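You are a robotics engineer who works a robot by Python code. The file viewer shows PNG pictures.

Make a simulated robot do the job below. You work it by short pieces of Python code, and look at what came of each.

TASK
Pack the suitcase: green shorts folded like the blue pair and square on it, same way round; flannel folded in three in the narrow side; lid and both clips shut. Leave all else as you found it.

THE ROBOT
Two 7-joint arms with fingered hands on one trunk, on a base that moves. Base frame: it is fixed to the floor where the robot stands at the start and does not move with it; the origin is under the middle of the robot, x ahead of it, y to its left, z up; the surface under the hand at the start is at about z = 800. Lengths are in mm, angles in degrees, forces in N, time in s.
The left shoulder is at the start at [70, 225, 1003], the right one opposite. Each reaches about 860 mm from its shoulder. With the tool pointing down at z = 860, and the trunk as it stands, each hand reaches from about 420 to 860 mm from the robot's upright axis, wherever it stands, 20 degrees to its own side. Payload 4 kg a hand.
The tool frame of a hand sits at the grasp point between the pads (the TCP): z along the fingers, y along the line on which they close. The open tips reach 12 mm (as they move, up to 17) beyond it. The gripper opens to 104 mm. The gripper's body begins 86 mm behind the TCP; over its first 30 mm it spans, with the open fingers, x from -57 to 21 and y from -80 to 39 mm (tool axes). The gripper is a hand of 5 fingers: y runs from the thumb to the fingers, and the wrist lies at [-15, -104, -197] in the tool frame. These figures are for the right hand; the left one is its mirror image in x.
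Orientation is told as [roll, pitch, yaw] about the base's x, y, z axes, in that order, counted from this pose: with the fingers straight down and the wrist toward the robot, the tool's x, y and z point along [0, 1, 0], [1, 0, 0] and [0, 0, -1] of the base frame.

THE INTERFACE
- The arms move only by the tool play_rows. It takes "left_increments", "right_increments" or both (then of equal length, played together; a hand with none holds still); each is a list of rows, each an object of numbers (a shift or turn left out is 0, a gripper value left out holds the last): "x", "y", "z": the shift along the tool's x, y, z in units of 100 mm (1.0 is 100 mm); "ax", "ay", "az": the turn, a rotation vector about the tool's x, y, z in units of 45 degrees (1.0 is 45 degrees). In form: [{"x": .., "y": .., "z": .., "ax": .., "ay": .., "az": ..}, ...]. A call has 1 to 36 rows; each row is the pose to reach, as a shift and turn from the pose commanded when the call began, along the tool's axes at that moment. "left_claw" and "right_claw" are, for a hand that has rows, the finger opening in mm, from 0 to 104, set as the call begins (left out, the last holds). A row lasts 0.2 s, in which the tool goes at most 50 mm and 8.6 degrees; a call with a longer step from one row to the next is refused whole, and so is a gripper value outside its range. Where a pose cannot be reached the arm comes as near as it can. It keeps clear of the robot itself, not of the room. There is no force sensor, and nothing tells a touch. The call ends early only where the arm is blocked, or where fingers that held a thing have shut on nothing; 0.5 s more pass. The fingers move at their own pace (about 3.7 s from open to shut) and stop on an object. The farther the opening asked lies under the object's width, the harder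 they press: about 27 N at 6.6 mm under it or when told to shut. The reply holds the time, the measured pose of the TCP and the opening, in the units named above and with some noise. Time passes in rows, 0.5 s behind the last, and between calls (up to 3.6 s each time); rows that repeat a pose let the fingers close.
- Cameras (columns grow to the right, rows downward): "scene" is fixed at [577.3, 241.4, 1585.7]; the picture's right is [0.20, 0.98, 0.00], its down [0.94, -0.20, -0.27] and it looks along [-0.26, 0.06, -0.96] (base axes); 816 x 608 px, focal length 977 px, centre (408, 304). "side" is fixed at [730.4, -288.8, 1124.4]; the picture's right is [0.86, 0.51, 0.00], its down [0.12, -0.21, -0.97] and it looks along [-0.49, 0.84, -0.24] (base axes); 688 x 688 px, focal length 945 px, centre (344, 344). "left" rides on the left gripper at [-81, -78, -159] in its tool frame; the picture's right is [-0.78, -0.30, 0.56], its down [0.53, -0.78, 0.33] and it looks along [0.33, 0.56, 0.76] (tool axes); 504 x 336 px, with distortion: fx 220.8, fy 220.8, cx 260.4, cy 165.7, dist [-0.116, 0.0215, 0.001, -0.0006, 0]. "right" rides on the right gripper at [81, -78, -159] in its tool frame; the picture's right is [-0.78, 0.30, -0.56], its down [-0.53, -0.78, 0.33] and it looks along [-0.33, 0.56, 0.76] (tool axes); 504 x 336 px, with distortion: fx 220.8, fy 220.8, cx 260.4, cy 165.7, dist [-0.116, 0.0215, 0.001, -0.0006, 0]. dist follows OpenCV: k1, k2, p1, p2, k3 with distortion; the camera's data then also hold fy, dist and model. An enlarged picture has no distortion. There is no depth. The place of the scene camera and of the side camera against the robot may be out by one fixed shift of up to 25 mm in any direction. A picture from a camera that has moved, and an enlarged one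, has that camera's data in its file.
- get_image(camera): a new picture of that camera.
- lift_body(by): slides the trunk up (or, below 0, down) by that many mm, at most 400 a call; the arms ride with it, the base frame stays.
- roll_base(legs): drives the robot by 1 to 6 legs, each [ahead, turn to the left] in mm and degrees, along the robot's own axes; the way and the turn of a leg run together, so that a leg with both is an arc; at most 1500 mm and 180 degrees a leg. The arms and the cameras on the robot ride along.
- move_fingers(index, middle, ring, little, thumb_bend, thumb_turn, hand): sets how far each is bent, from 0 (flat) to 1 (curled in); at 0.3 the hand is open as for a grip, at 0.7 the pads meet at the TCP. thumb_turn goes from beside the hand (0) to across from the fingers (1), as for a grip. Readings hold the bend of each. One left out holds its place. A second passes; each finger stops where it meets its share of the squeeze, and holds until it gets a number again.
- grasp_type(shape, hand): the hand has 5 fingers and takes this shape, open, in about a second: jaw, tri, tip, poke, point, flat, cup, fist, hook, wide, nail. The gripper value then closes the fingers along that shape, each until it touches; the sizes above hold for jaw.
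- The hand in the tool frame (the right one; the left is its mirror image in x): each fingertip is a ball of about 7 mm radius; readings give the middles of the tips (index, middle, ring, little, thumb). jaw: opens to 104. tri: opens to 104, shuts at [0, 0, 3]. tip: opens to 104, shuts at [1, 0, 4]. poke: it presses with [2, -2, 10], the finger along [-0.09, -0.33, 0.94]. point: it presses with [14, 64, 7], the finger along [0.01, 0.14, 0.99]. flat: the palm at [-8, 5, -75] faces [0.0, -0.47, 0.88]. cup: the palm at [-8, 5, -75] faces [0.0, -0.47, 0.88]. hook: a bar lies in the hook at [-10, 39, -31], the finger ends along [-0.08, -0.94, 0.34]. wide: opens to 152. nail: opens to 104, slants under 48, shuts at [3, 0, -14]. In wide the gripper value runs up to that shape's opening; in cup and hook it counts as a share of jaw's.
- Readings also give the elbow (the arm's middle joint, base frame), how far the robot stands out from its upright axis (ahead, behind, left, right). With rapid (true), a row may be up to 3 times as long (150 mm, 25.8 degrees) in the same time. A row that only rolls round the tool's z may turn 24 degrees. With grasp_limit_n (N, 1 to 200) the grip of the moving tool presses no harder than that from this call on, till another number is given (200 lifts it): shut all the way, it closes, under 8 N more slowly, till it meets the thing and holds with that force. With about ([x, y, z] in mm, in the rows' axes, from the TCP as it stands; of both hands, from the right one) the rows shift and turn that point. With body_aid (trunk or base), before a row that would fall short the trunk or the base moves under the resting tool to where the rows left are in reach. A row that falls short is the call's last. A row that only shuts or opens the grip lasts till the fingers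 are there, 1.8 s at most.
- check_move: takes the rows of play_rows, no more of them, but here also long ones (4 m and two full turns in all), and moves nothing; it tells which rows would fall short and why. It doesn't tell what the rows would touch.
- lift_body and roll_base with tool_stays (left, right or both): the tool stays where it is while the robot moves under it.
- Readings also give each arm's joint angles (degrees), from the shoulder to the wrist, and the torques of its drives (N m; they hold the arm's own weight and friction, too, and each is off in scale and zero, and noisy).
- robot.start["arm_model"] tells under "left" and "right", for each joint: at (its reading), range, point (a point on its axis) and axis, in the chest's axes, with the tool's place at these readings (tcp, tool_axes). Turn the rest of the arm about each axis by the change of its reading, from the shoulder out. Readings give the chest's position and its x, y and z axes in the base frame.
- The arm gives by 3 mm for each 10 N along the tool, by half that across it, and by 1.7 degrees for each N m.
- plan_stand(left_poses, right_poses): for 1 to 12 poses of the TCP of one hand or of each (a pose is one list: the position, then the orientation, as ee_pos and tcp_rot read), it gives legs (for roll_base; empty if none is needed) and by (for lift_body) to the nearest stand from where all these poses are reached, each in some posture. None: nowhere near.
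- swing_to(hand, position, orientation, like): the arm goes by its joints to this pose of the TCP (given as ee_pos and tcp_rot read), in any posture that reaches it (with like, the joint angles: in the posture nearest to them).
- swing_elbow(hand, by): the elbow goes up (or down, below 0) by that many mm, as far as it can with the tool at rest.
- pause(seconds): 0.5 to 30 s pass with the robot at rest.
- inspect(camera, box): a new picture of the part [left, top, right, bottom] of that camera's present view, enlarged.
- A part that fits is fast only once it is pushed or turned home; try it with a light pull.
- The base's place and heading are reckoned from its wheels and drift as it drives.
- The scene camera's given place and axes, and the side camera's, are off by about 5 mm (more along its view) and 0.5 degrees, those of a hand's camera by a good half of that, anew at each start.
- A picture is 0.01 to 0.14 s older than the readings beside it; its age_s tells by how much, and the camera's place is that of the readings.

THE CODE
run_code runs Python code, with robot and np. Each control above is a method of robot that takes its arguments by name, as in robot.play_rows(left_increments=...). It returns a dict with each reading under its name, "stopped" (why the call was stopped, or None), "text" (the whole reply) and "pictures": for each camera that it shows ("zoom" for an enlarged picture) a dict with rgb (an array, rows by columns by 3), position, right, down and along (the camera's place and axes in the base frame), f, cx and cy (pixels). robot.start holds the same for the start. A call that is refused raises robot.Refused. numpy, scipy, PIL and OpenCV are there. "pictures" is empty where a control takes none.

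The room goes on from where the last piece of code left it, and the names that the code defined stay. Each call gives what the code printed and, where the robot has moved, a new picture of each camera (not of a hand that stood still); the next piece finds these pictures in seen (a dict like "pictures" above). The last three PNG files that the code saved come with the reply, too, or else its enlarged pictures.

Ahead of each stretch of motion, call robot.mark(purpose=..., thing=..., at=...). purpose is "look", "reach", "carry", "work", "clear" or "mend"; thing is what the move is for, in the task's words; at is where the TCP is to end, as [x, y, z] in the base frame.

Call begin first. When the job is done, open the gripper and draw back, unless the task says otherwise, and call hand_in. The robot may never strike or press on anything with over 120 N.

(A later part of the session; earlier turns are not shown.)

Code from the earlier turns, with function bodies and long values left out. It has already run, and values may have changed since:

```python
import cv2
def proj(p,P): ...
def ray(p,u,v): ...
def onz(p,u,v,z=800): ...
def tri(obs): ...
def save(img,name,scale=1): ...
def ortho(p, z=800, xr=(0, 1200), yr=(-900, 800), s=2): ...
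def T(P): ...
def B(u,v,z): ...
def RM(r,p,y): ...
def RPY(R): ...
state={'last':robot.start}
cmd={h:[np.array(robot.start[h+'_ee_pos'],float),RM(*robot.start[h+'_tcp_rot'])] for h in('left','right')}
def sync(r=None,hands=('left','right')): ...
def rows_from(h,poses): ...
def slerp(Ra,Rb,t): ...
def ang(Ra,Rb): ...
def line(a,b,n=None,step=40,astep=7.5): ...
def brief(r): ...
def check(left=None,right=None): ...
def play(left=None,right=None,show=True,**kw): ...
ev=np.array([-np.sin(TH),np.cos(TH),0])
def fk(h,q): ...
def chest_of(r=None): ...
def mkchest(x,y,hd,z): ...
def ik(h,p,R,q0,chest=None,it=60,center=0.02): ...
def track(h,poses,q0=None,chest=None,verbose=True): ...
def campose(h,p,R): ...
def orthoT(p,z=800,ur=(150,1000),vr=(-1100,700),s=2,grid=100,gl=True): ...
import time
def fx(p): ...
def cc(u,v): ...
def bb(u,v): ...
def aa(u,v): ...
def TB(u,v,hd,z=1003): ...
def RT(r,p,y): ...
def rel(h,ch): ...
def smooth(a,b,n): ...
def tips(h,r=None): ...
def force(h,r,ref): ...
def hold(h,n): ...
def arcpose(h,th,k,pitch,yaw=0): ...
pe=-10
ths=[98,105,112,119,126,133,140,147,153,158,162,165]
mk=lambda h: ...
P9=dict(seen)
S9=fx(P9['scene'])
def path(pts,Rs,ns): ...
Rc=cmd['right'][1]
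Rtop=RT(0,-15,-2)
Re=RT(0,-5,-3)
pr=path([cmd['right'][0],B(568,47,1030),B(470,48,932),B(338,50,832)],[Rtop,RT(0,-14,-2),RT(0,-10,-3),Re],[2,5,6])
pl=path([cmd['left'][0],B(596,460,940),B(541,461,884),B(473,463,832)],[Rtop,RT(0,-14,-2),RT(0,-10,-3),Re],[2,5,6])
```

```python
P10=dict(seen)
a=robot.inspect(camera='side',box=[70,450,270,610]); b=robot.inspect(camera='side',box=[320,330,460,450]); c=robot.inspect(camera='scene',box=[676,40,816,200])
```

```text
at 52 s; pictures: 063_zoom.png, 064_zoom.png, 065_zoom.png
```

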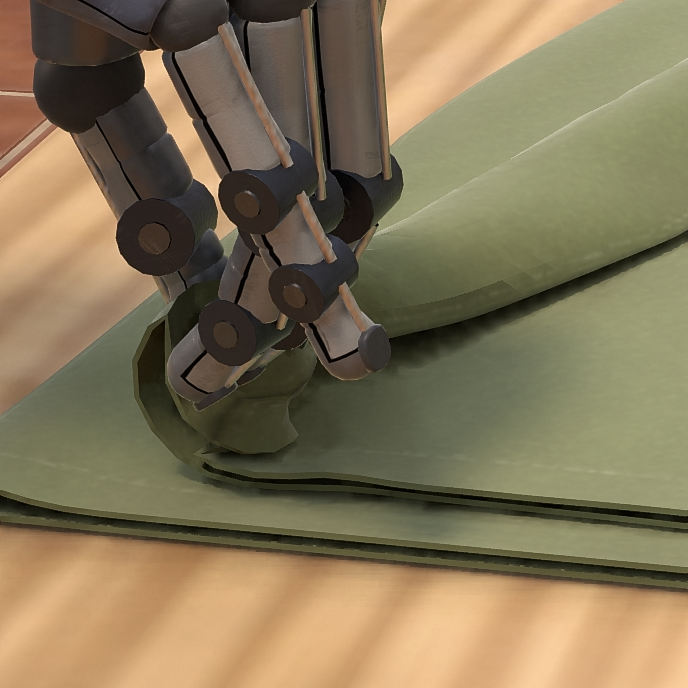

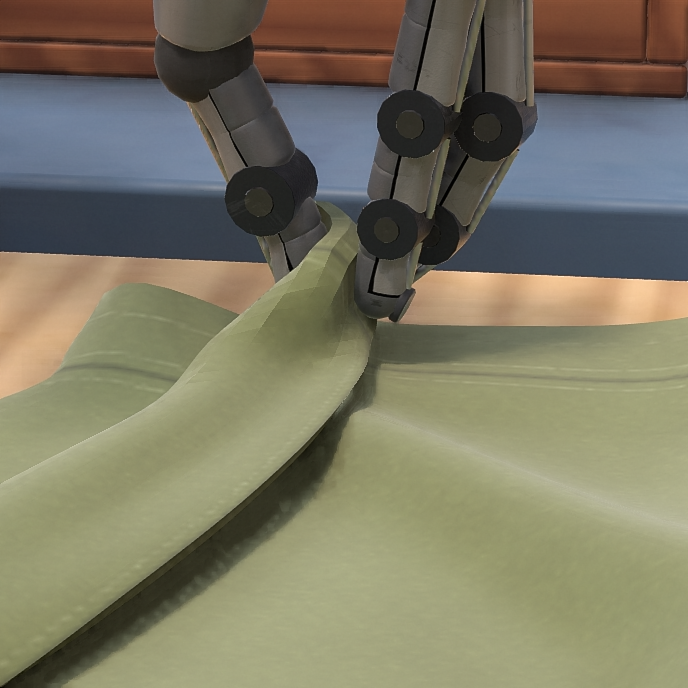

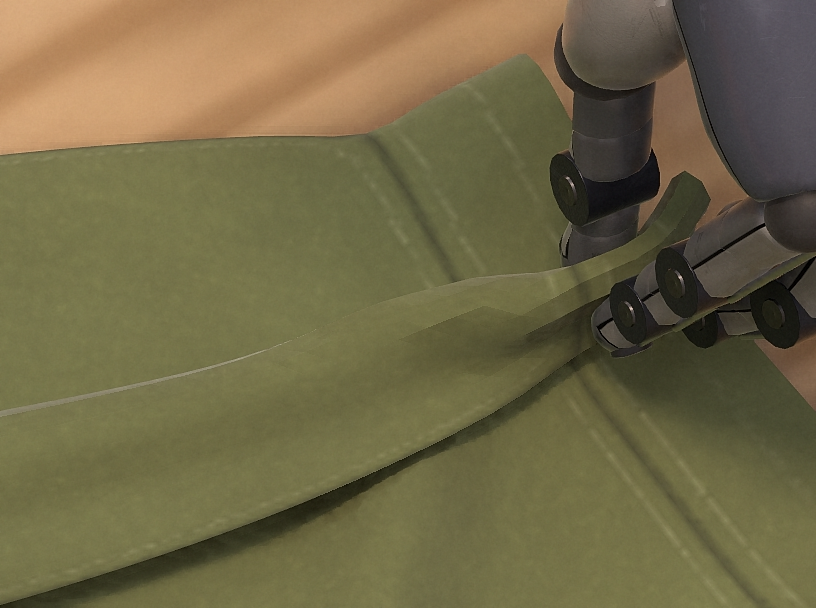

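```python
robot.mark(purpose='work',thing='green shorts',at=B(262,45,835).tolist())
r=robot.move_fingers(thumb_bend=0.15,hand='right'); print(r['right_fingertips'])
r=robot.move_fingers(thumb_bend=0.15,hand='left'); print(r['left_fingertips']); state['last']=r
```

```text
[[3.8, -18.4, -7.2], [-10.5, -11.1, -2.2], [-26.5, 0.2, 0.4], [-42.4, 39.6, -11.9], [-11.7, -67.7, -2.9]]
[[-3.9, -17.1, -5.6], [9.4, -11.0, -2.9], [26.9, -2.3, 1.0], [42.5, 1.2, -12.4], [12.1, -69.5, -4.5]]
at 55 s; pictures: scene, right, left, side
```

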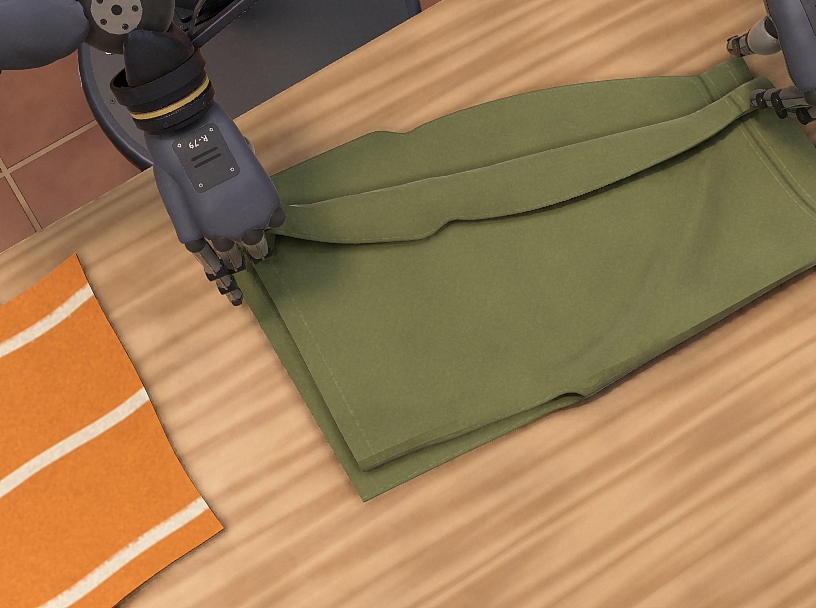

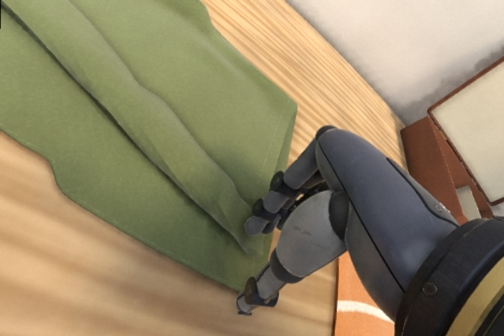

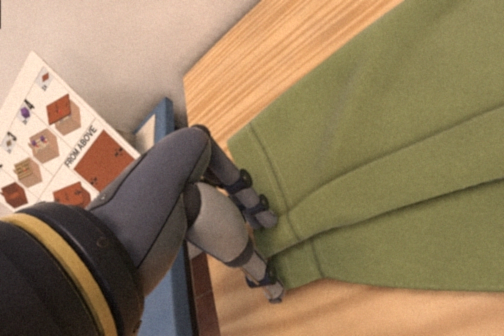

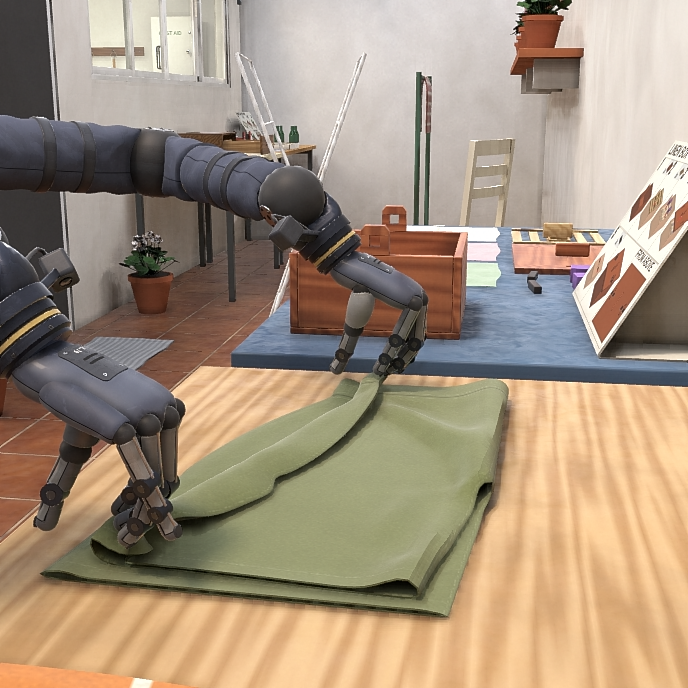

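```python
Rs=RT(0,0,-3)
pr=path([cmd['right'][0],B(332,50,823),B(262,52,821)],[Re,Rs,Rs],[1,5])
pl=path([cmd['left'][0],B(467,460,824),B(397,460,823)],[Re,Rs,Rs],[1,5])
r=play(left=pl,right=pr)
a=robot.inspect(camera='side',box=[0,450,200,610]); b=robot.inspect(camera='side',box=[280,330,420,450])
```

```text
t 56.3 stopped None base [-254.6, 146.1, 19.4] chest [-254.2, 149.0, 1075.1]
  left [203.0, 572.3, 823.8] T [396.2 460.2 823.8] [-0.1, -0.3, 18.3] w 38.9 q [83.5, 58.2, -91.7, 109.6, 52.6, -62.6, 60.1] elb [-173.0, 702.0, 1053.0]
  right [225.0, 143.2, 821.9] T [261.6  52.1 821.9] [0.2, 0.0, 18.1] w 38.0 q [84.8, 53.7, -96.9, 134.4, -137.2, 80.8, -92.3] elb [169.0, -211.0, 1053.0]
  err left [-0.8 -0.1  0.8] 0.3
  err right [-0.5 -0.   0.9] 0.2
at 57 s; pictures: scene, right, left, side, 070_zoom.png, 071_zoom.png
```

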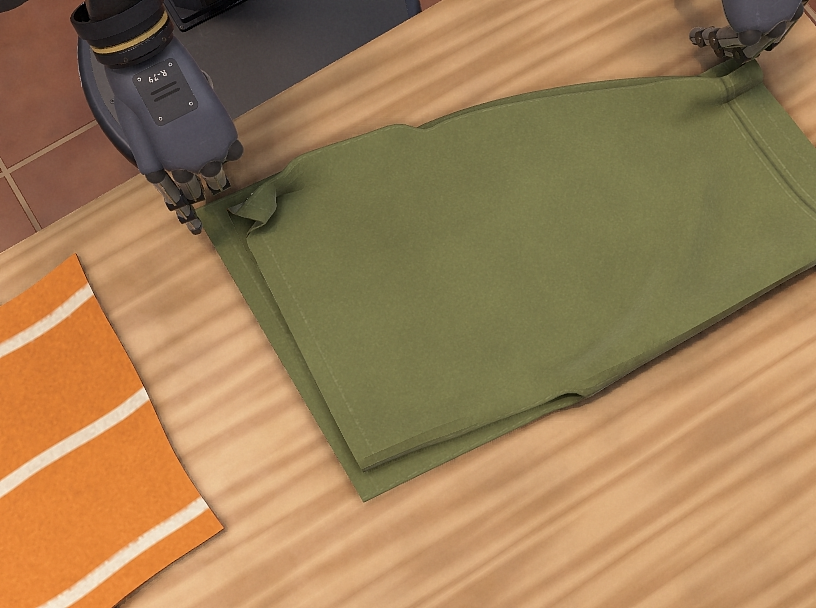

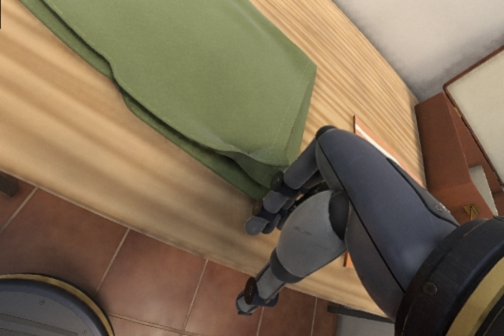

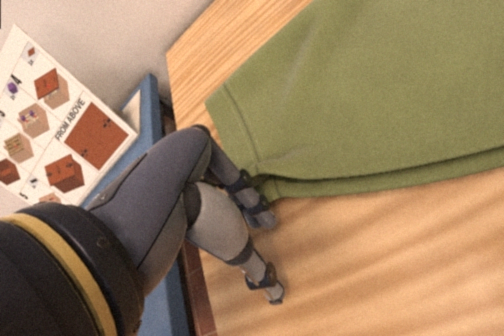

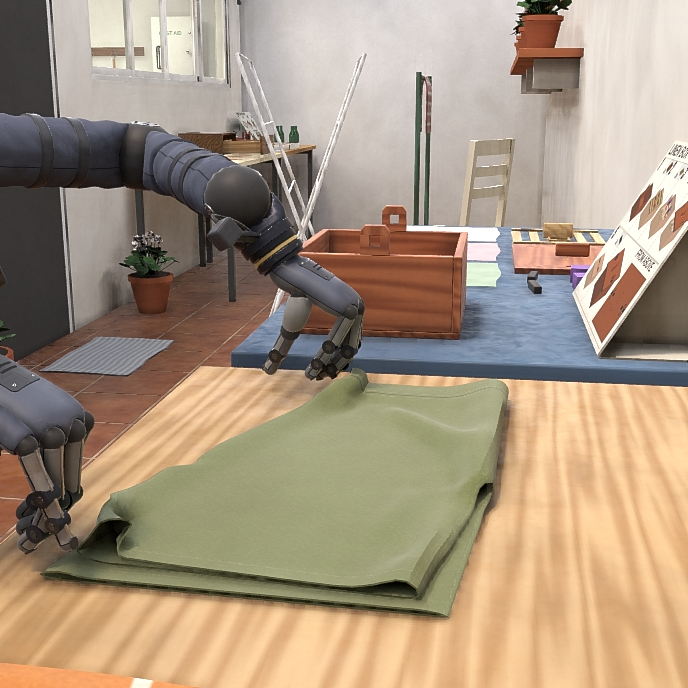

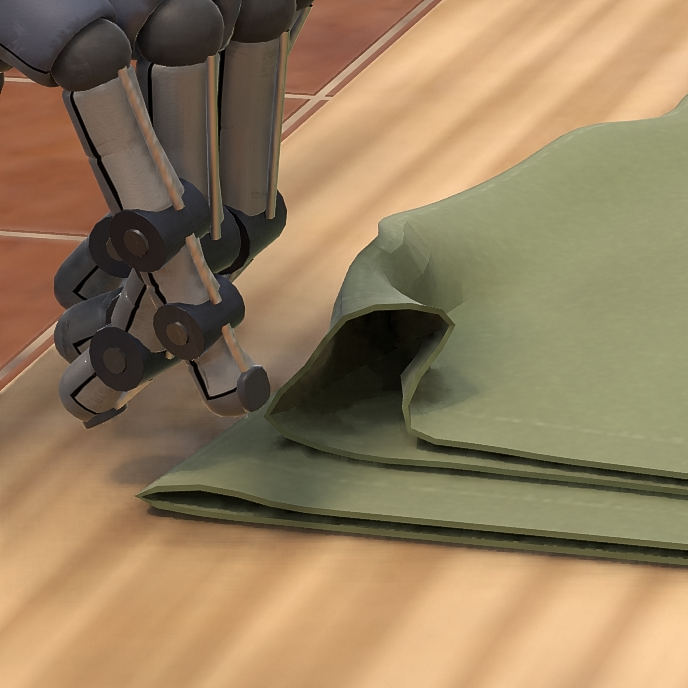

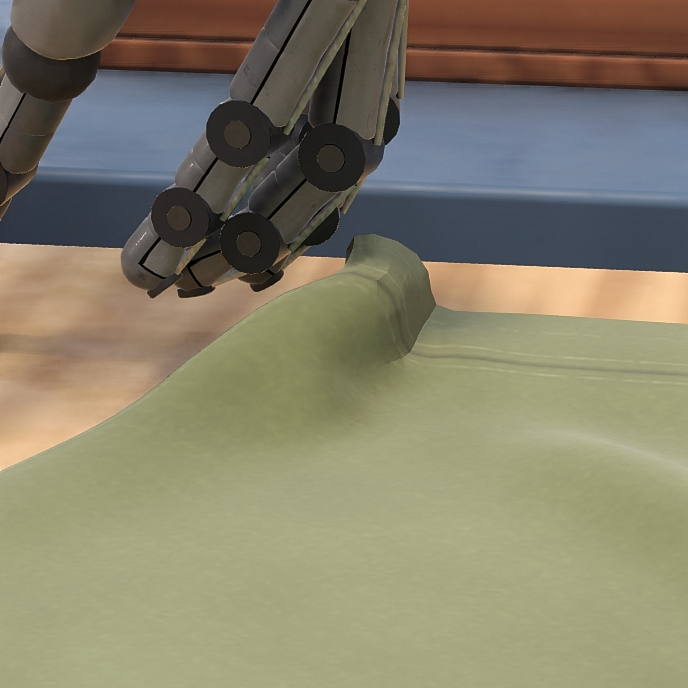

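```python
P11=dict(seen); S11=fx(P11['scene'])
save(orthoT(S11,811,(200,700),(-150,550),0.7,50),'a.png')
qr=state['last']['right_joint angles']; ql=state['last']['left_joint angles']
def foldpath(u,yaw,v0=35,v1=365):
    R=RT(0,0,yaw); return [(B(u,v0,812),R)]+line((B(u,v0,812),R),(B(u,200,985),R),n=3)+line((B(u,200,985),R),(B(u,v1,835),R),n=3)
for ub,hd,zc in[(-40,0,1075),(-40,0,1200),(0,0,1250),(-40,-15,1200),(-80,0,1150)]:
    ch=TB(ub,230,hd,zc); print('base',ub,hd,zc)
    for h,u,yaw,q0 in(('right',325,-90,qr),('right',325,90,qr),('left',520,-90,ql)):
        ps=foldpath(u,yaw); a=(B(u,ps[0][0]@ev,900),RT(0,0,hd))
        q,w=track(h,line(a,ps[0],n=6),q0=q0,chest=ch,verbose=False); q2,w2=track(h,ps,q0=q,chest=ch,verbose=False)
        print('  ',h,yaw,q,np.round(w,1),q2,np.round(w2,1))
```

```text
base -40 0 1075
   right -90 [ 106.2   28.6 -120.7  127.8  -88.7  100.4    5.4] [51.8  9.3  1. ] [ 100.4  -22.  -107.5   71.5  -70.7  109.2    4.3] [36.3  4.8  1. ]
   right 90 [  65.5   69.9  -74.   124.   -76.3   60.  -171. ] [58.  52.8  1. ] [  83.1   13.   -90.9  109.1 -101.8   53.1 -171. ] [34.8 51.6  1. ]
   left -90 [ 76.3  -8.8 -76.5  48.9  92.1 -62.5 -39.4] [ 0.   0.  13.2] [ 70.1  39.  -66.   82.7 102.  -75.2 -52.5] [ 0.   0.  14.1]
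base -40 0 1200
   right -90 [  79.9   29.5 -117.3  117.9 -111.   103.6    5.3] [18.5  2.8  1. ] [  76.8  -22.  -110.2   63.3  -92.4  109.3    3.4] [46.9  5.2  1. ]
   right 90 [  68.    63.9  -98.7  113.3  -79.4   41.6 -171. ] [43.  63.8  1. ] [  86.2    7.  -116.6  101.6 -110.    28.1 -164.9] [42.1 62.4  1. ]
   left -90 [ 65.5 -14.8 -77.7  32.7  91.5 -54.7 -54.5] [0.  0.  8.2] [ 58.2  35.5 -66.9  74.9  97.1 -66.9 -62.8] [0.  0.  8.1]
base 0 0 1250
   right -90 [  70.5   28.9 -118.9  117.7 -119.   103.4   10.3] [21.9  5.6  1. ] [  66.4  -22.  -110.9   63.9 -100.4  109.5    7.6] [50.6  5.4  1. ]
   right 90 [ 106.4   46.8 -146.   121.6 -157.1   -5.2 -149.7] [155.9  18.7   1. ] [  83.8    2.4 -125.   102.7 -131.5   24.  -142.7] [148.6  16.8   1. ]
   left -90 [ 60.4 -10.7 -84.4  42.3  89.7 -47.8 -48.6] [ 0.   0.  12.3] [ 52.8  38.9 -70.5  80.7  95.7 -59.5 -62.6] [ 0.   0.  12.2]
base -40 -15 1200
   right -90 [  84.2   10.4 -119.8  106.2 -107.9   99.4   -3.5] [ 0.   0.  10.9] [  65.8  -22.  -105.    55.8 -110.1  114.    -6.3] [168.8  16.3   1. ]
   right 90 [  61.7   42.1  -85.7  100.8  -82.5   55.8 -171. ] [44.5 66.2  1. ] [  83.3   -9.  -113.6   88.3  -90.8   30.6 -171. ] [44.  65.3  1. ]
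   left -90 [ 66.6  13.4 -84.5  62.6  90.  -47.1 -34.6] [ 0.   0.  36.4] [ 52.3  60.5 -67.5  89.9 104.3 -56.6 -60.1] [ 0.   0.  36.3]
base -80 0 1150
   right -90 [  89.9   29.3 -117.1  115.7 -103.1  102.8   -0.8] [0.  0.  1.4] [  85.7  -22.  -109.6   60.   -86.2  109.8   -3. ] [46.4  5.3  1. ]
   right 90 [  63.    62.   -81.3  110.1  -77.8   54.4 -171. ] [41.9 62.2  1. ] [  89.9    9.1 -110.8   98.2  -92.9   32.4 -171. ] [41.  60.9  1. ]
   left -90 [ 74.1 -22.  -68.9   6.7  95.3 -61.4 -69.1] [54.2  4.4  1. ] [ 101.5  -22.   -78.3    3.    88.1 -104.1 -164.6] [726.  138.2   1. ]
at 57 s; pictures: a.png
```

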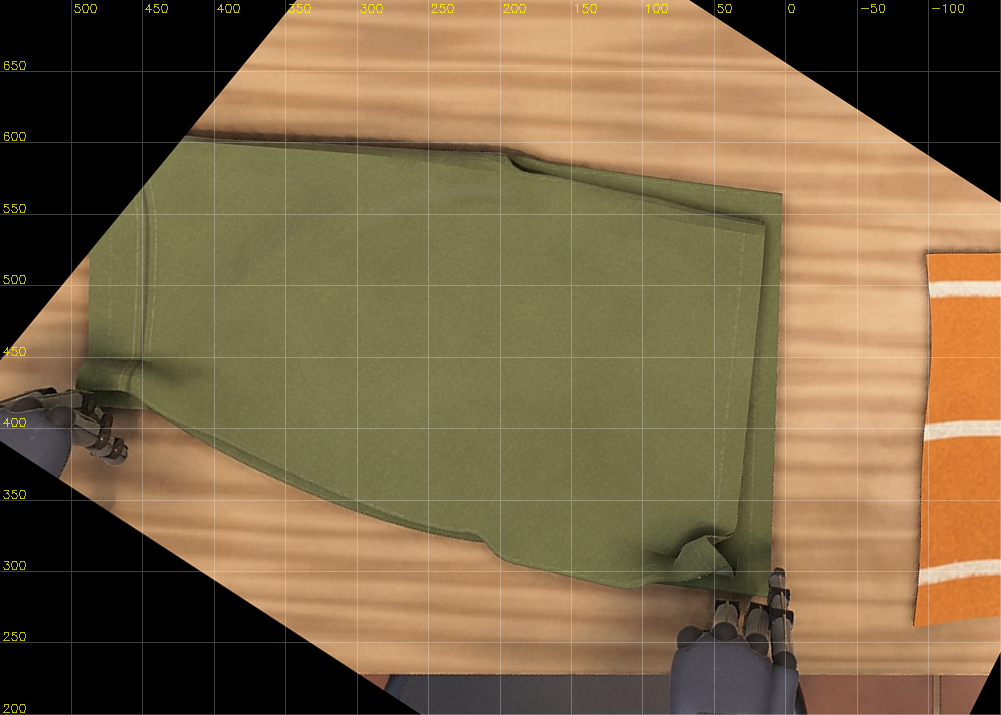

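```python
def best_ik(h,p,R,ch,seeds):
    out=[]
    for s in seeds:
        q,ep,ea,el,mg=ik(h,p,R,s,ch,it=40,center=0.05)
        out.append((mg if ep<2 and ea<1 else -ep,q,el))
    return max(out,key=lambda t:t[0])
res=[]
t0=time.time()
for ub in(-100,-30,40):
  for vb in(230,330,430):
    if np.hypot(252-ub,525-vb)<300: continue
    for hd in(0,-20,-35):
      for zc in(1100,1220):
        ch=TB(ub,vb,hd,zc); m=[]
        for h,u,yaw,q0 in(('right',335,-80,[85,15,-115,105,-105,100,-5]),('left',520,-90,[66,13,-84,62,90,-47,-35])):
            R=RT(0,0,yaw); q=np.array(q0,float); mm=99
            for v,z in((45,812),(200,980),(355,835)):
                mg,q,el=best_ik(h,B(u,v,z),R,ch,[q]); mm=min(mm,mg)
            m.append(mm)
        res.append((round(min(m),1),ub,vb,hd,zc,np.round(m,1).tolist()))
res.sort(reverse=True)
for x in res[:14]: print(x)
print(time.time()-t0)
```

```text
(np.float64(-23.4), -30, 230, 0, 1100, [-23.4, 17.0])
(np.float64(-28.2), -30, 230, 0, 1220, [-28.2, 11.0])
(np.float64(-35.1), 40, 230, 0, 1220, [-35.1, 20.7])
(np.float64(-35.9), 40, 230, 0, 1100, [-35.9, 23.7])
(np.float64(-44.1), -30, 330, -20, 1100, [-44.1, 31.6])
(np.float64(-44.5), -30, 330, -20, 1220, [-44.5, 26.4])
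(np.float64(-59.9), -100, 430, -35, 1100, [-59.9, 29.7])
(np.float64(-61.7), -100, 330, -20, 1100, [-61.7, 22.6])
(np.float64(-128.7), -30, 330, 0, 1100, [8.6, -128.7])
(np.float64(-142.6), -30, 330, -35, 1100, [-142.6, 30.6])
(np.float64(-143.2), -30, 330, -35, 1220, [-143.2, 38.0])
(np.float64(-153.4), 40, 230, -20, 1100, [-153.4, 25.3])
(np.float64(-158.0), 40, 230, -20, 1220, [-158.0, 27.8])
(np.float64(-167.4), -30, 230, -20, 1100, [-167.4, 40.3])
5.657592535018921
at 57 s; pictures: none, as the robot has not moved
```

```python
res=[]
PR=[(340,40,812,-85),(340,200,980,-75),(340,355,835,-65),(340,225,815,-80)]
PL=[(520,35,812,-78),(530,200,980,-85),(540,360,835,-90),(555,225,815,-90)]
for ub in(-70,-40,-10,20):
  for vb in(260,300,340):
    if np.hypot(252-ub,525-vb)<300: continue
    for hd in(5,-5,-15):
      for zc in(1075,1150):
        ch=TB(ub,vb,hd,zc); m=[]
        for h,PP,q0 in(('right',PR,[85,15,-115,105,-105,100,-5]),('left',PL,[66,13,-84,62,90,-47,-35])):
            q=np.array(q0,float); mm=[]
            for u,v,z,yaw in PP:
                mg,q,el=best_ik(h,B(u,v,z),RT(0,0,yaw),ch,[q]); mm.append(round(mg,1))
            m.append(mm)
        res.append((round(float(np.min(m)),1),ub,vb,hd,zc,np.round(m,1).tolist()))
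res.sort(reverse=True)
for x in res[:12]: print(x)
```

```text
(6.0, -10, 340, -5, 1075, [[9.7, 16.8, 8.6, 22.7], [6.0, 33.7, 45.7, 35.5]])
(5.7, -10, 260, 5, 1075, [[5.7, 15.9, 6.0, 22.4], [6.8, 31.0, 40.4, 31.6]])
(5.0, -70, 300, -5, 1075, [[16.5, 16.6, 5.0, 20.5], [6.2, 33.9, 40.2, 33.7]])
(4.8, -10, 260, 5, 1150, [[11.2, 20.3, 5.4, 21.4], [4.8, 32.2, 44.5, 29.7]])
(4.1, -40, 300, -5, 1075, [[16.2, 17.0, 4.1, 21.5], [11.6, 37.3, 42.4, 38.1]])
(3.6, -40, 300, -5, 1150, [[17.1, 20.8, 3.6, 20.5], [9.0, 38.6, 47.0, 36.0]])
(3.5, 20, 260, 5, 1150, [[6.5, 16.4, 3.5, 21.7], [8.6, 35.0, 46.6, 33.8]])
(3.3, -10, 340, -5, 1150, [[14.3, 16.7, 7.7, 21.7], [3.3, 34.9, 50.4, 33.7]])
(2.9, -10, 300, -5, 1075, [[11.1, 17.4, 2.9, 21.1], [14.9, 40.0, 44.5, 41.6]])
(2.4, -10, 300, -5, 1150, [[16.3, 21.6, 2.4, 20.5], [13.1, 41.2, 49.3, 39.8]])
(2.0, -40, 260, 5, 1075, [[11.1, 15.4, 7.5, 21.4], [2.0, 27.4, 38.4, 27.0]])
(1.7, -70, 340, -15, 1075, [[19.1, 18.2, 1.7, 18.9], [17.1, 39.6, 44.2, 45.1]])
at 57 s; pictures: none, as the robot has not moved
```

```python
sync()
ch2=TB(-30,335,-6,1075); c0,C0=chest_of()
def from_stand(ch,p,R):
    c,C=chest_of(); M=C@ch[1].T; o=c+M@(np.asarray(p)-ch[0]); o[2]=p[2]; return (o,M@R)
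gR=(B(335,35,920),RT(5,4,-80)); gL=(B(525,28,920),RT(-2,4,-86))
tr=from_stand(ch2,*gR); tl=from_stand(ch2,*gL); print(T(tr[0]),T(tl[0]))
def bez(a,m,b,n,rs=(0,1)):
    out=[]
    for i in range(1,n+1):
        t=i/n; p=(1-t)**2*np.asarray(a[0])+2*t*(1-t)*np.asarray(m)+t*t*np.asarray(b[0])
        out.append((p,slerp(a[1],b[1],float(np.clip((t-rs[0])/(rs[1]-rs[0]),0,1)))))
    return out
n=18
pr=bez(cmd['right'],cmd['right'][0]+[0,0,130],tr,n,(0.1,1)); pl=bez(cmd['left'],cmd['left'][0]+[0,0,130]-150*ev,tl,n,(0.1,1))
def maxstep(h,ps):
    pp=[tuple(cmd[h])]+list(ps); return round(max(np.linalg.norm(a[0]-b[0]) for a,b in zip(pp,pp[1:])),1),round(max(ang(a[1],b[1]) for a,b in zip(pp,pp[1:])),1)
print(maxstep('right',pr),maxstep('left',pl))
def camsep(pl,pr): return round(min(np.linalg.norm(campose('left',*a)['position']-campose('right',*b)['position']) for a,b in zip(pl,pr)),1)
print('cam sep',camsep(pl,pr))
track('right',pr);track('left',pl)
c=robot.check_move(right_increments=rows_from('right',pr),left_increments=rows_from('left',pl)); print(c['text'][:400])
if 'short' not in c['text']:
    robot.mark(purpose='reach',thing='green shorts',at=B(335,35,812).tolist())
    r=play(left=pl,right=pr,left_claw=68,right_claw=68)
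```

```text
[202.3 -42.4 920. ] [392.3 -35.9 920. ]
(np.float64(13.9), np.float64(4.5)) (np.float64(38.0), np.float64(4.9))
cam sep 50.8
right q [ 124.1   51.8 -116.7  136.3  -94.   103.7  -26.4] worst [0.  0.  7.7] elbow [ 143.3 -213.5 1190.2]
left q [ 93.  -22.  -72.6  12.9  96.9 -71.  -39.2] worst [96.3  8.1  1. ] elbow [  65.6  349.3 1096.4]
left hand would fall short: row 18 (row 18: the arm would meet the robot's body; short by 21.0 mm and 3.0 degrees; no clear posture reaches the last pose from here; it does with the base 100.0 mm ahead and 0.0 to the left; it does with the tool turned by [-4.0, -14.0, 0.0] degrees about the base axes; with body_aid the robot looks for a place from which the rows are in reach)
left fingertips at th
at 57 s; pictures: scene, side
```

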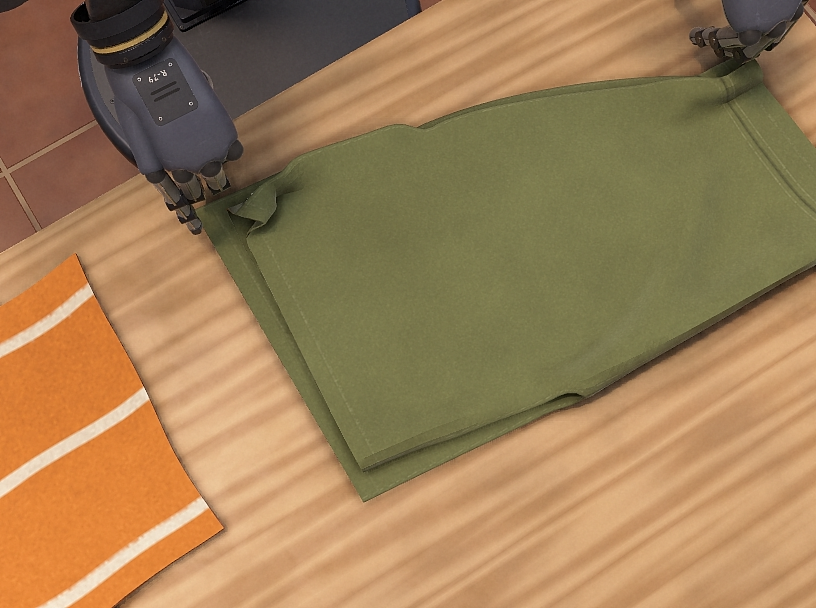

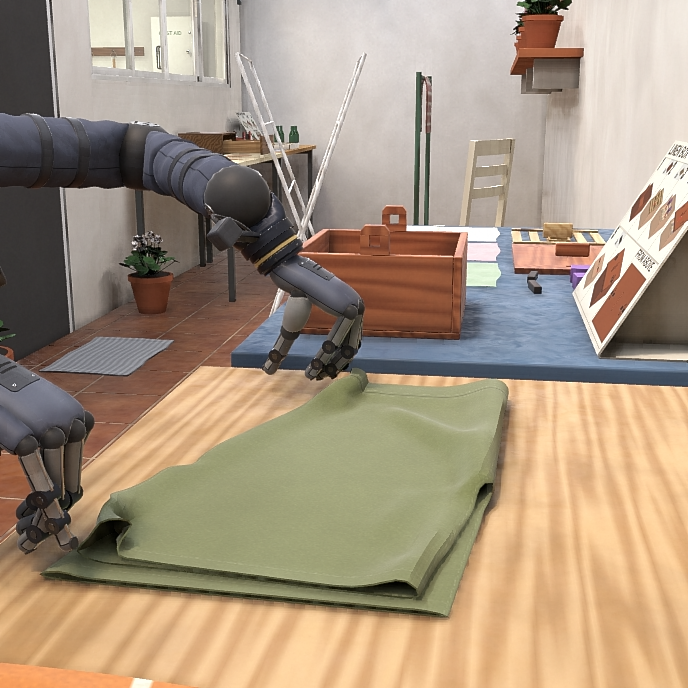

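```python
import re
def seqR(): return [(B(330,35,900),RT(5,4,-78)),(B(330,35,812),RT(5,4,-78)),(B(330,62,812),RT(5,4,-78)),(B(338,205,950),RT(5,0,-72)),(B(344,350,838),RT(5,0,-62)),(B(346,410,830),RT(5,0,-58))]
def seqL(): return [(B(530,28,900),RT(0,4,-84)),(B(530,28,812),RT(0,4,-84)),(B(530,55,812),RT(0,4,-84)),(B(538,200,950),RT(0,0,-88)),(B(545,345,838),RT(0,0,-90)),(B(547,405,830),RT(0,0,-90))]
def oracle(ch,sl,sr,dz=0):
    kw={}
    f=lambda s:[(lambda t:(t[0]-[0,0,dz],t[1]))(from_stand(ch,*x)) for x in s]
    if sl: kw['left_increments']=rows_from('left',f(sl))
    if sr: kw['right_increments']=rows_from('right',f(sr))
    t=robot.check_move(**kw)['text']
    return ' | '.join(re.sub(r'\(1 is at the shoulder\)','',l.split('degrees')[0]) for l in t.split('\n') if 'fingertips' not in l and 'pictures' not in l)
print('sep',camsep(seqL(),seqR()))
for st in[(-10,300,-5),(-30,300,-8),(-50,300,-12),(-20,270,0),(10,320,-5),(-60,340,-18),(-50,250,0)]:
    print(st,oracle(TB(*st,1075),seqL(),seqR()))
```

```text
sep 67.2
(-10, 300, -5) right hand would fall short: row 6 (row 6: the arm would meet the robot's body; short by 10.0 mm and 1.0 
(-30, 300, -8) right hand would fall short: row 6 (row 6: the arm would meet the robot's body; short by 24.0 mm and 2.0 
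(-50, 300, -12) right hand would fall short: row 6 (row 6: the arm would meet the robot's body; short by 43.0 mm and 3.0 
(-20, 270, 0) right hand would fall short: row 6 (row 6: the arm would meet the robot's body; short by 6.0 mm and 0.0 
(10, 320, -5) right hand would fall short: row 1, 2 (row 1: joint 4 at its end ; short by 74.0 mm and 32.0 
(-60, 340, -18) right hand would fall short: row 6 (row 6: the arm would meet the robot's body; short by 38.0 mm and 3.0 
(-50, 250, 0) right hand would fall short: row 6 (row 6: the arm would meet the robot's body; short by 20.0 mm and 1.0
at 57 s; pictures: scene, side
```

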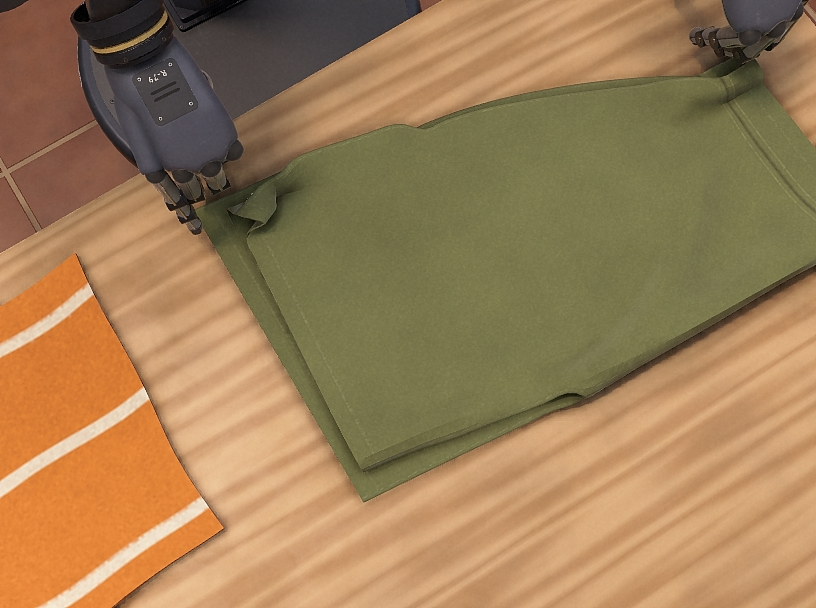

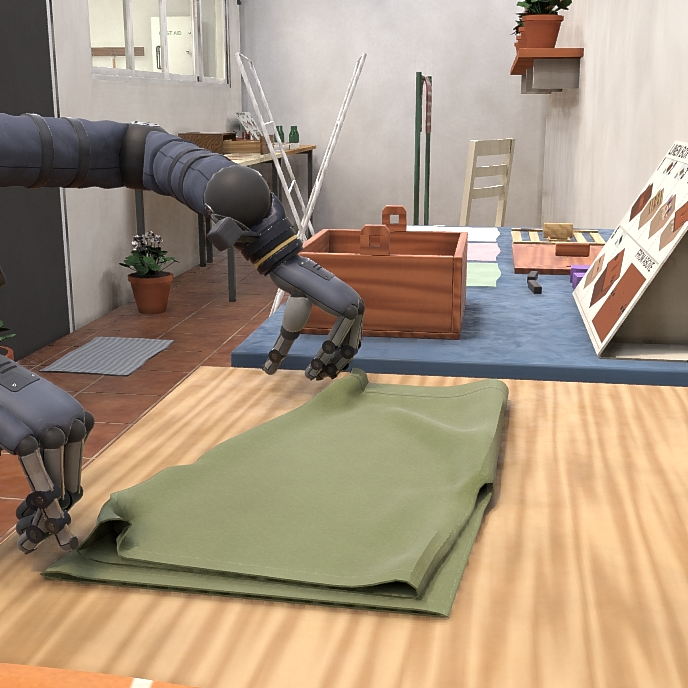

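```python
ch2=TB(-15,278,-1,1075)
gR=(B(330,35,900),RT(5,4,-78)); gL=(B(530,28,900),RT(0,4,-84))
tr=from_stand(ch2,*gR); tl=from_stand(ch2,*gL); print(T(tr[0]),T(tl[0]))
n=16
pr=bez(cmd['right'],cmd['right'][0]+[0,0,110],tr,n,(0.1,1)); pl=bez(cmd['left'],cmd['left'][0]+[0,0,130]-150*ev,tl,n,(0.1,1))
print(maxstep('right',pr),maxstep('left',pl),camsep(pl,pr))
c=robot.check_move(right_increments=rows_from('right',pr),left_increments=rows_from('left',pl)); print(c['text'][:400])
if 'short' not in c['text']:
    robot.mark(purpose='reach',thing='green shorts',at=B(330,35,812).tolist())
    r=play(left=pl,right=pr,left_claw=68,right_claw=68)
    if not r['stopped']:
        r=robot.roll_base(legs=[[88,34],[88,-33]]); sync(r); brief(r); print(T(r['chest position']))
```

```text
[157.9 -17.7 900. ] [357.8 -27.9 900. ]
(np.float64(15.5), np.float64(5.3)) (np.float64(42.2), np.float64(5.7)) 49.7
every row is in reach
left fingertips at the last pose, as now bent (base frame): [[332.0, 117.0, 906.0], [348.0, 117.0, 902.0], [367.0, 116.0, 898.0], [383.0, 120.0, 911.0], [324.0, 171.0, 909.0]]
right fingertips at the last pose, as now bent (base frame): [[147.0, 58.0, 908.0], [140.0, 44.0, 901.0], [131.0, 26.0, 897.0], [139.0, -17.0, 905.0], [106.0, 93.0, 907.0]]
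t 60.9 stopped None base [-254.7, 146.1, 19.4] chest [-254.1, 148.7, 1074.9]
  left [343.9, 102.2, 899.1] T [357.6 -29.1 899.1] [-0.4, 3.9, -64.0] w 65.8 q [90.1, -17.8, -82.4, 41.4, 99.0, -65.2, -26.9] elb [68.0, 373.0, 1078.0]
  right [154.1, 39.6, 899.7] T [158.  -18.8 899.7] [4.9, 3.9, -57.5] w 67.0 q [123.6, 46.1, -118.0, 143.5, -89.4, 102.0, -10.9] elb [156.0, -185.1, 1201.0]
  err left [ 0.2 -1.2 -0.9] 0.5
  err right [ 0.5 -1.  -0.3] 0.3
t 65.1 stopped None base [-117.0, 251.7, 21.4] chest [-116.4, 252.9, 1074.9]
  left [482.7, 224.1, 898.8] T [531.1  34.4 898.8] [-0.3, 3.9, -62.3] w 65.8 q [89.9, -17.9, -82.3, 41.4, 98.7, -65.2, -26.8] elb [199.0, 486.0, 1077.0]
  right [295.0, 156.1, 899.4] T [331.5  38.9 899.4] [4.9, 3.9, -55.8] w 67.0 q [123.4, 46.1, -118.0, 143.5, -89.5, 102.1, -10.8] elb [303.0, -68.0, 1200.0]
[ -17.1  277.9 1074.9]
at 65 s; pictures: scene, right, left, side
```

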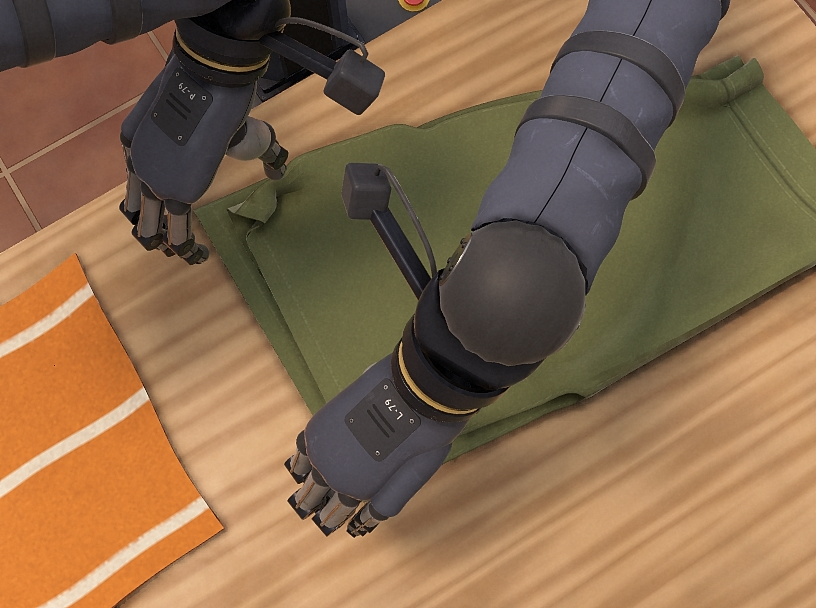

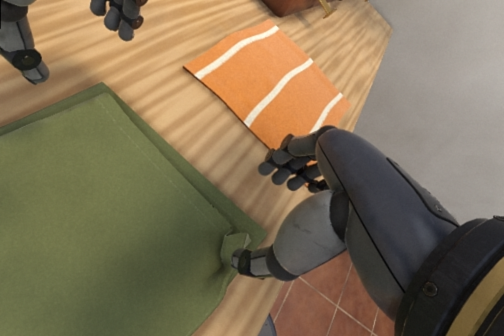

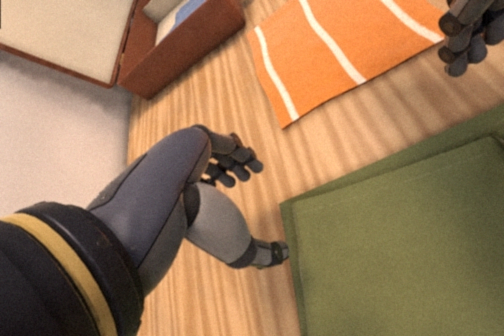

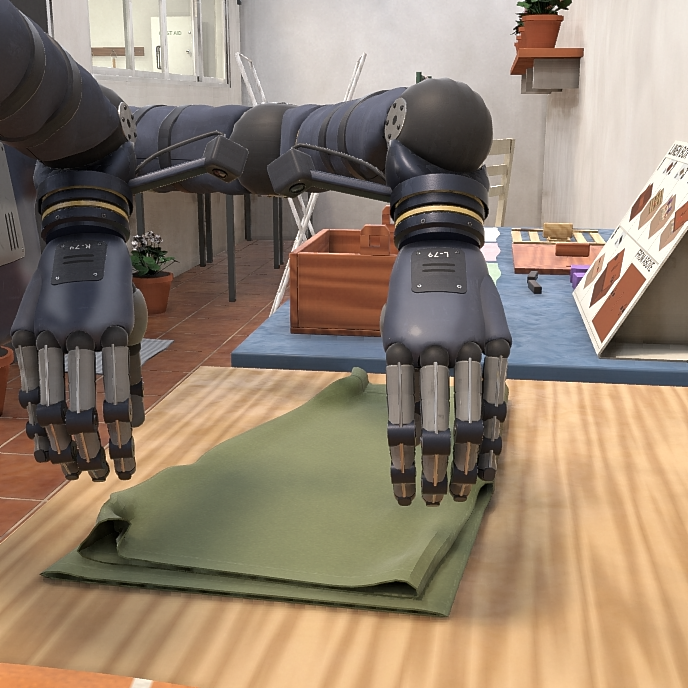

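```python
P12=dict(seen)
def mark_tips(im,h,ur,vr,s):
    for t in tips(h): cv2.circle(im,(int((vr[1]-t[1])/s),int((ur[1]-t[0])/s)),int(7/s),(255,0,0),1)
    return im
for nm,k in(('a.png','right'),('b.png','left')):
    im=orthoT(P12[k],806,(220,620),(-420,200),0.6,50); mark_tips(im,'left',(220,620),(-420,200),0.6); mark_tips(im,'right',(220,620),(-420,200),0.6); save(im,nm)
print(T(onz(P12['right'],103,83,805)),T(onz(P12['left'],281,203,805)),T(onz(P12['right'],267,235,805)))
print('flannel',T(onz(P12['right'],183,67,802)),T(onz(P12['left'],282,129,802)))
print(tips('right'));print(tips('left'))
```

```text
[554.7  10.3 805. ] [555.8   6.8 805. ] [271.4  16.4 805. ]
flannel [518.8 -95.7 802. ] [520.5 -97.2 802. ]
[[347.    1.1 892.1]
 [329.5  -2.9 891.4]
 [315.2  -8.1 894.4]
 [300.1 -14.3 906.2]
 [322.4  80.5 898.8]]
[[529.6  -7.1 892. ]
 [546.5  -4.4 891.7]
 [563.8  -4.2 895.4]
 [579.1  -4.7 907.8]
 [526.5  76.2 898.4]]
at 65 s; pictures: a.png, b.png
```

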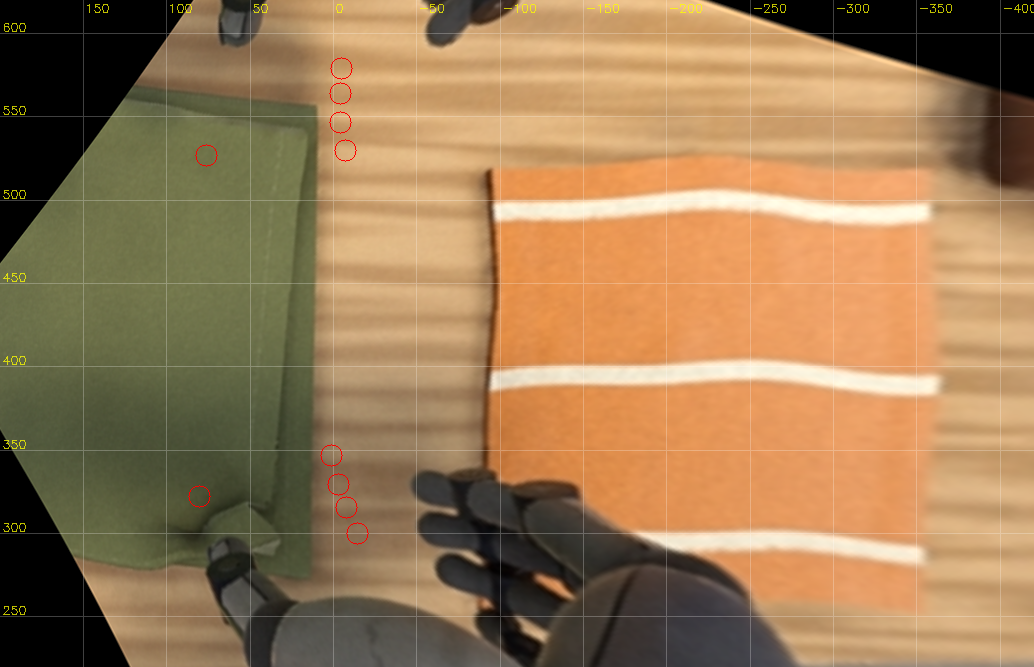

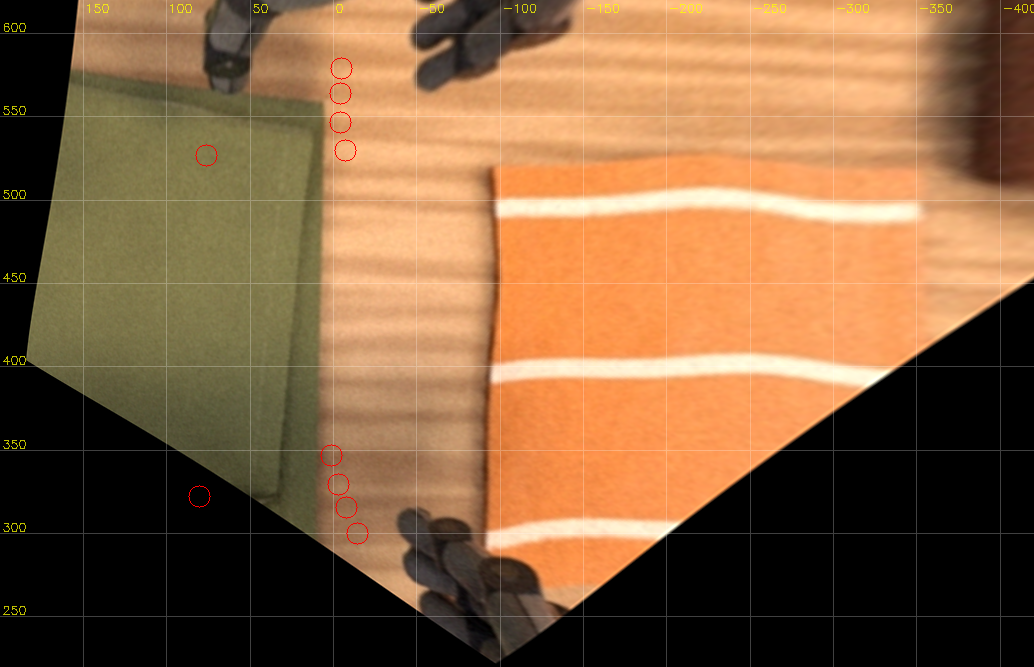

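```python
ref=state['last']
tr=(B(333,38,812),RT(5,4,-79)); tl=(B(527,33,812),RT(-2,4,-85))
print(camsep([tl],[tr]))
r=play(left=smooth(cmd['left'],tl,5),right=smooth(cmd['right'],tr,5))
print(force('left',r,ref),force('right',r,ref)); print(tips('right'));print(tips('left'))
a=robot.inspect(camera='side',box=[30,480,230,640]); b=robot.inspect(camera='side',box=[340,490,520,640])
```

```text
64.5
t 66.5 stopped None base [-116.9, 251.7, 21.4] chest [-117.3, 253.2, 1075.2]
  left [479.5, 221.3, 814.5] T [527.1  32.9 814.5] [-1.7, 3.6, -63.7] w 65.8 q [80.6, -19.3, -83.5, 37.6, 95.8, -60.7, -32.7] elb [195.0, 477.0, 1028.0]
  right [297.2, 155.8, 814.3] T [333.4  37.8 814.3] [5.0, 3.4, -57.6] w 67.0 q [110.4, 41.8, -126.8, 141.4, -105.0, 97.3, -1.8] elb [333.0, -38.0, 1153.0]
  err left [ 0.1 -0.   2.5] 0.5
  err right [ 0.5 -0.   2.3] 0.6
[2.9 0.7 6.5] [3.8 1.8 1.2]
[[347.8  -0.5 807.4]
 [330.2  -3.6 808.5]
 [315.7  -8.6 809.6]
 [300.3 -14.3 821.4]
 [325.6  80.6 813.6]]
[[524.5  -8.5 808.1]
 [541.9  -6.2 807.7]
 [558.8  -6.5 810.6]
 [574.4  -7.1 822.7]
 [523.4  74.8 813.8]]
at 66 s; pictures: scene, right, left, side, 088_zoom.png, 089_zoom.png
```

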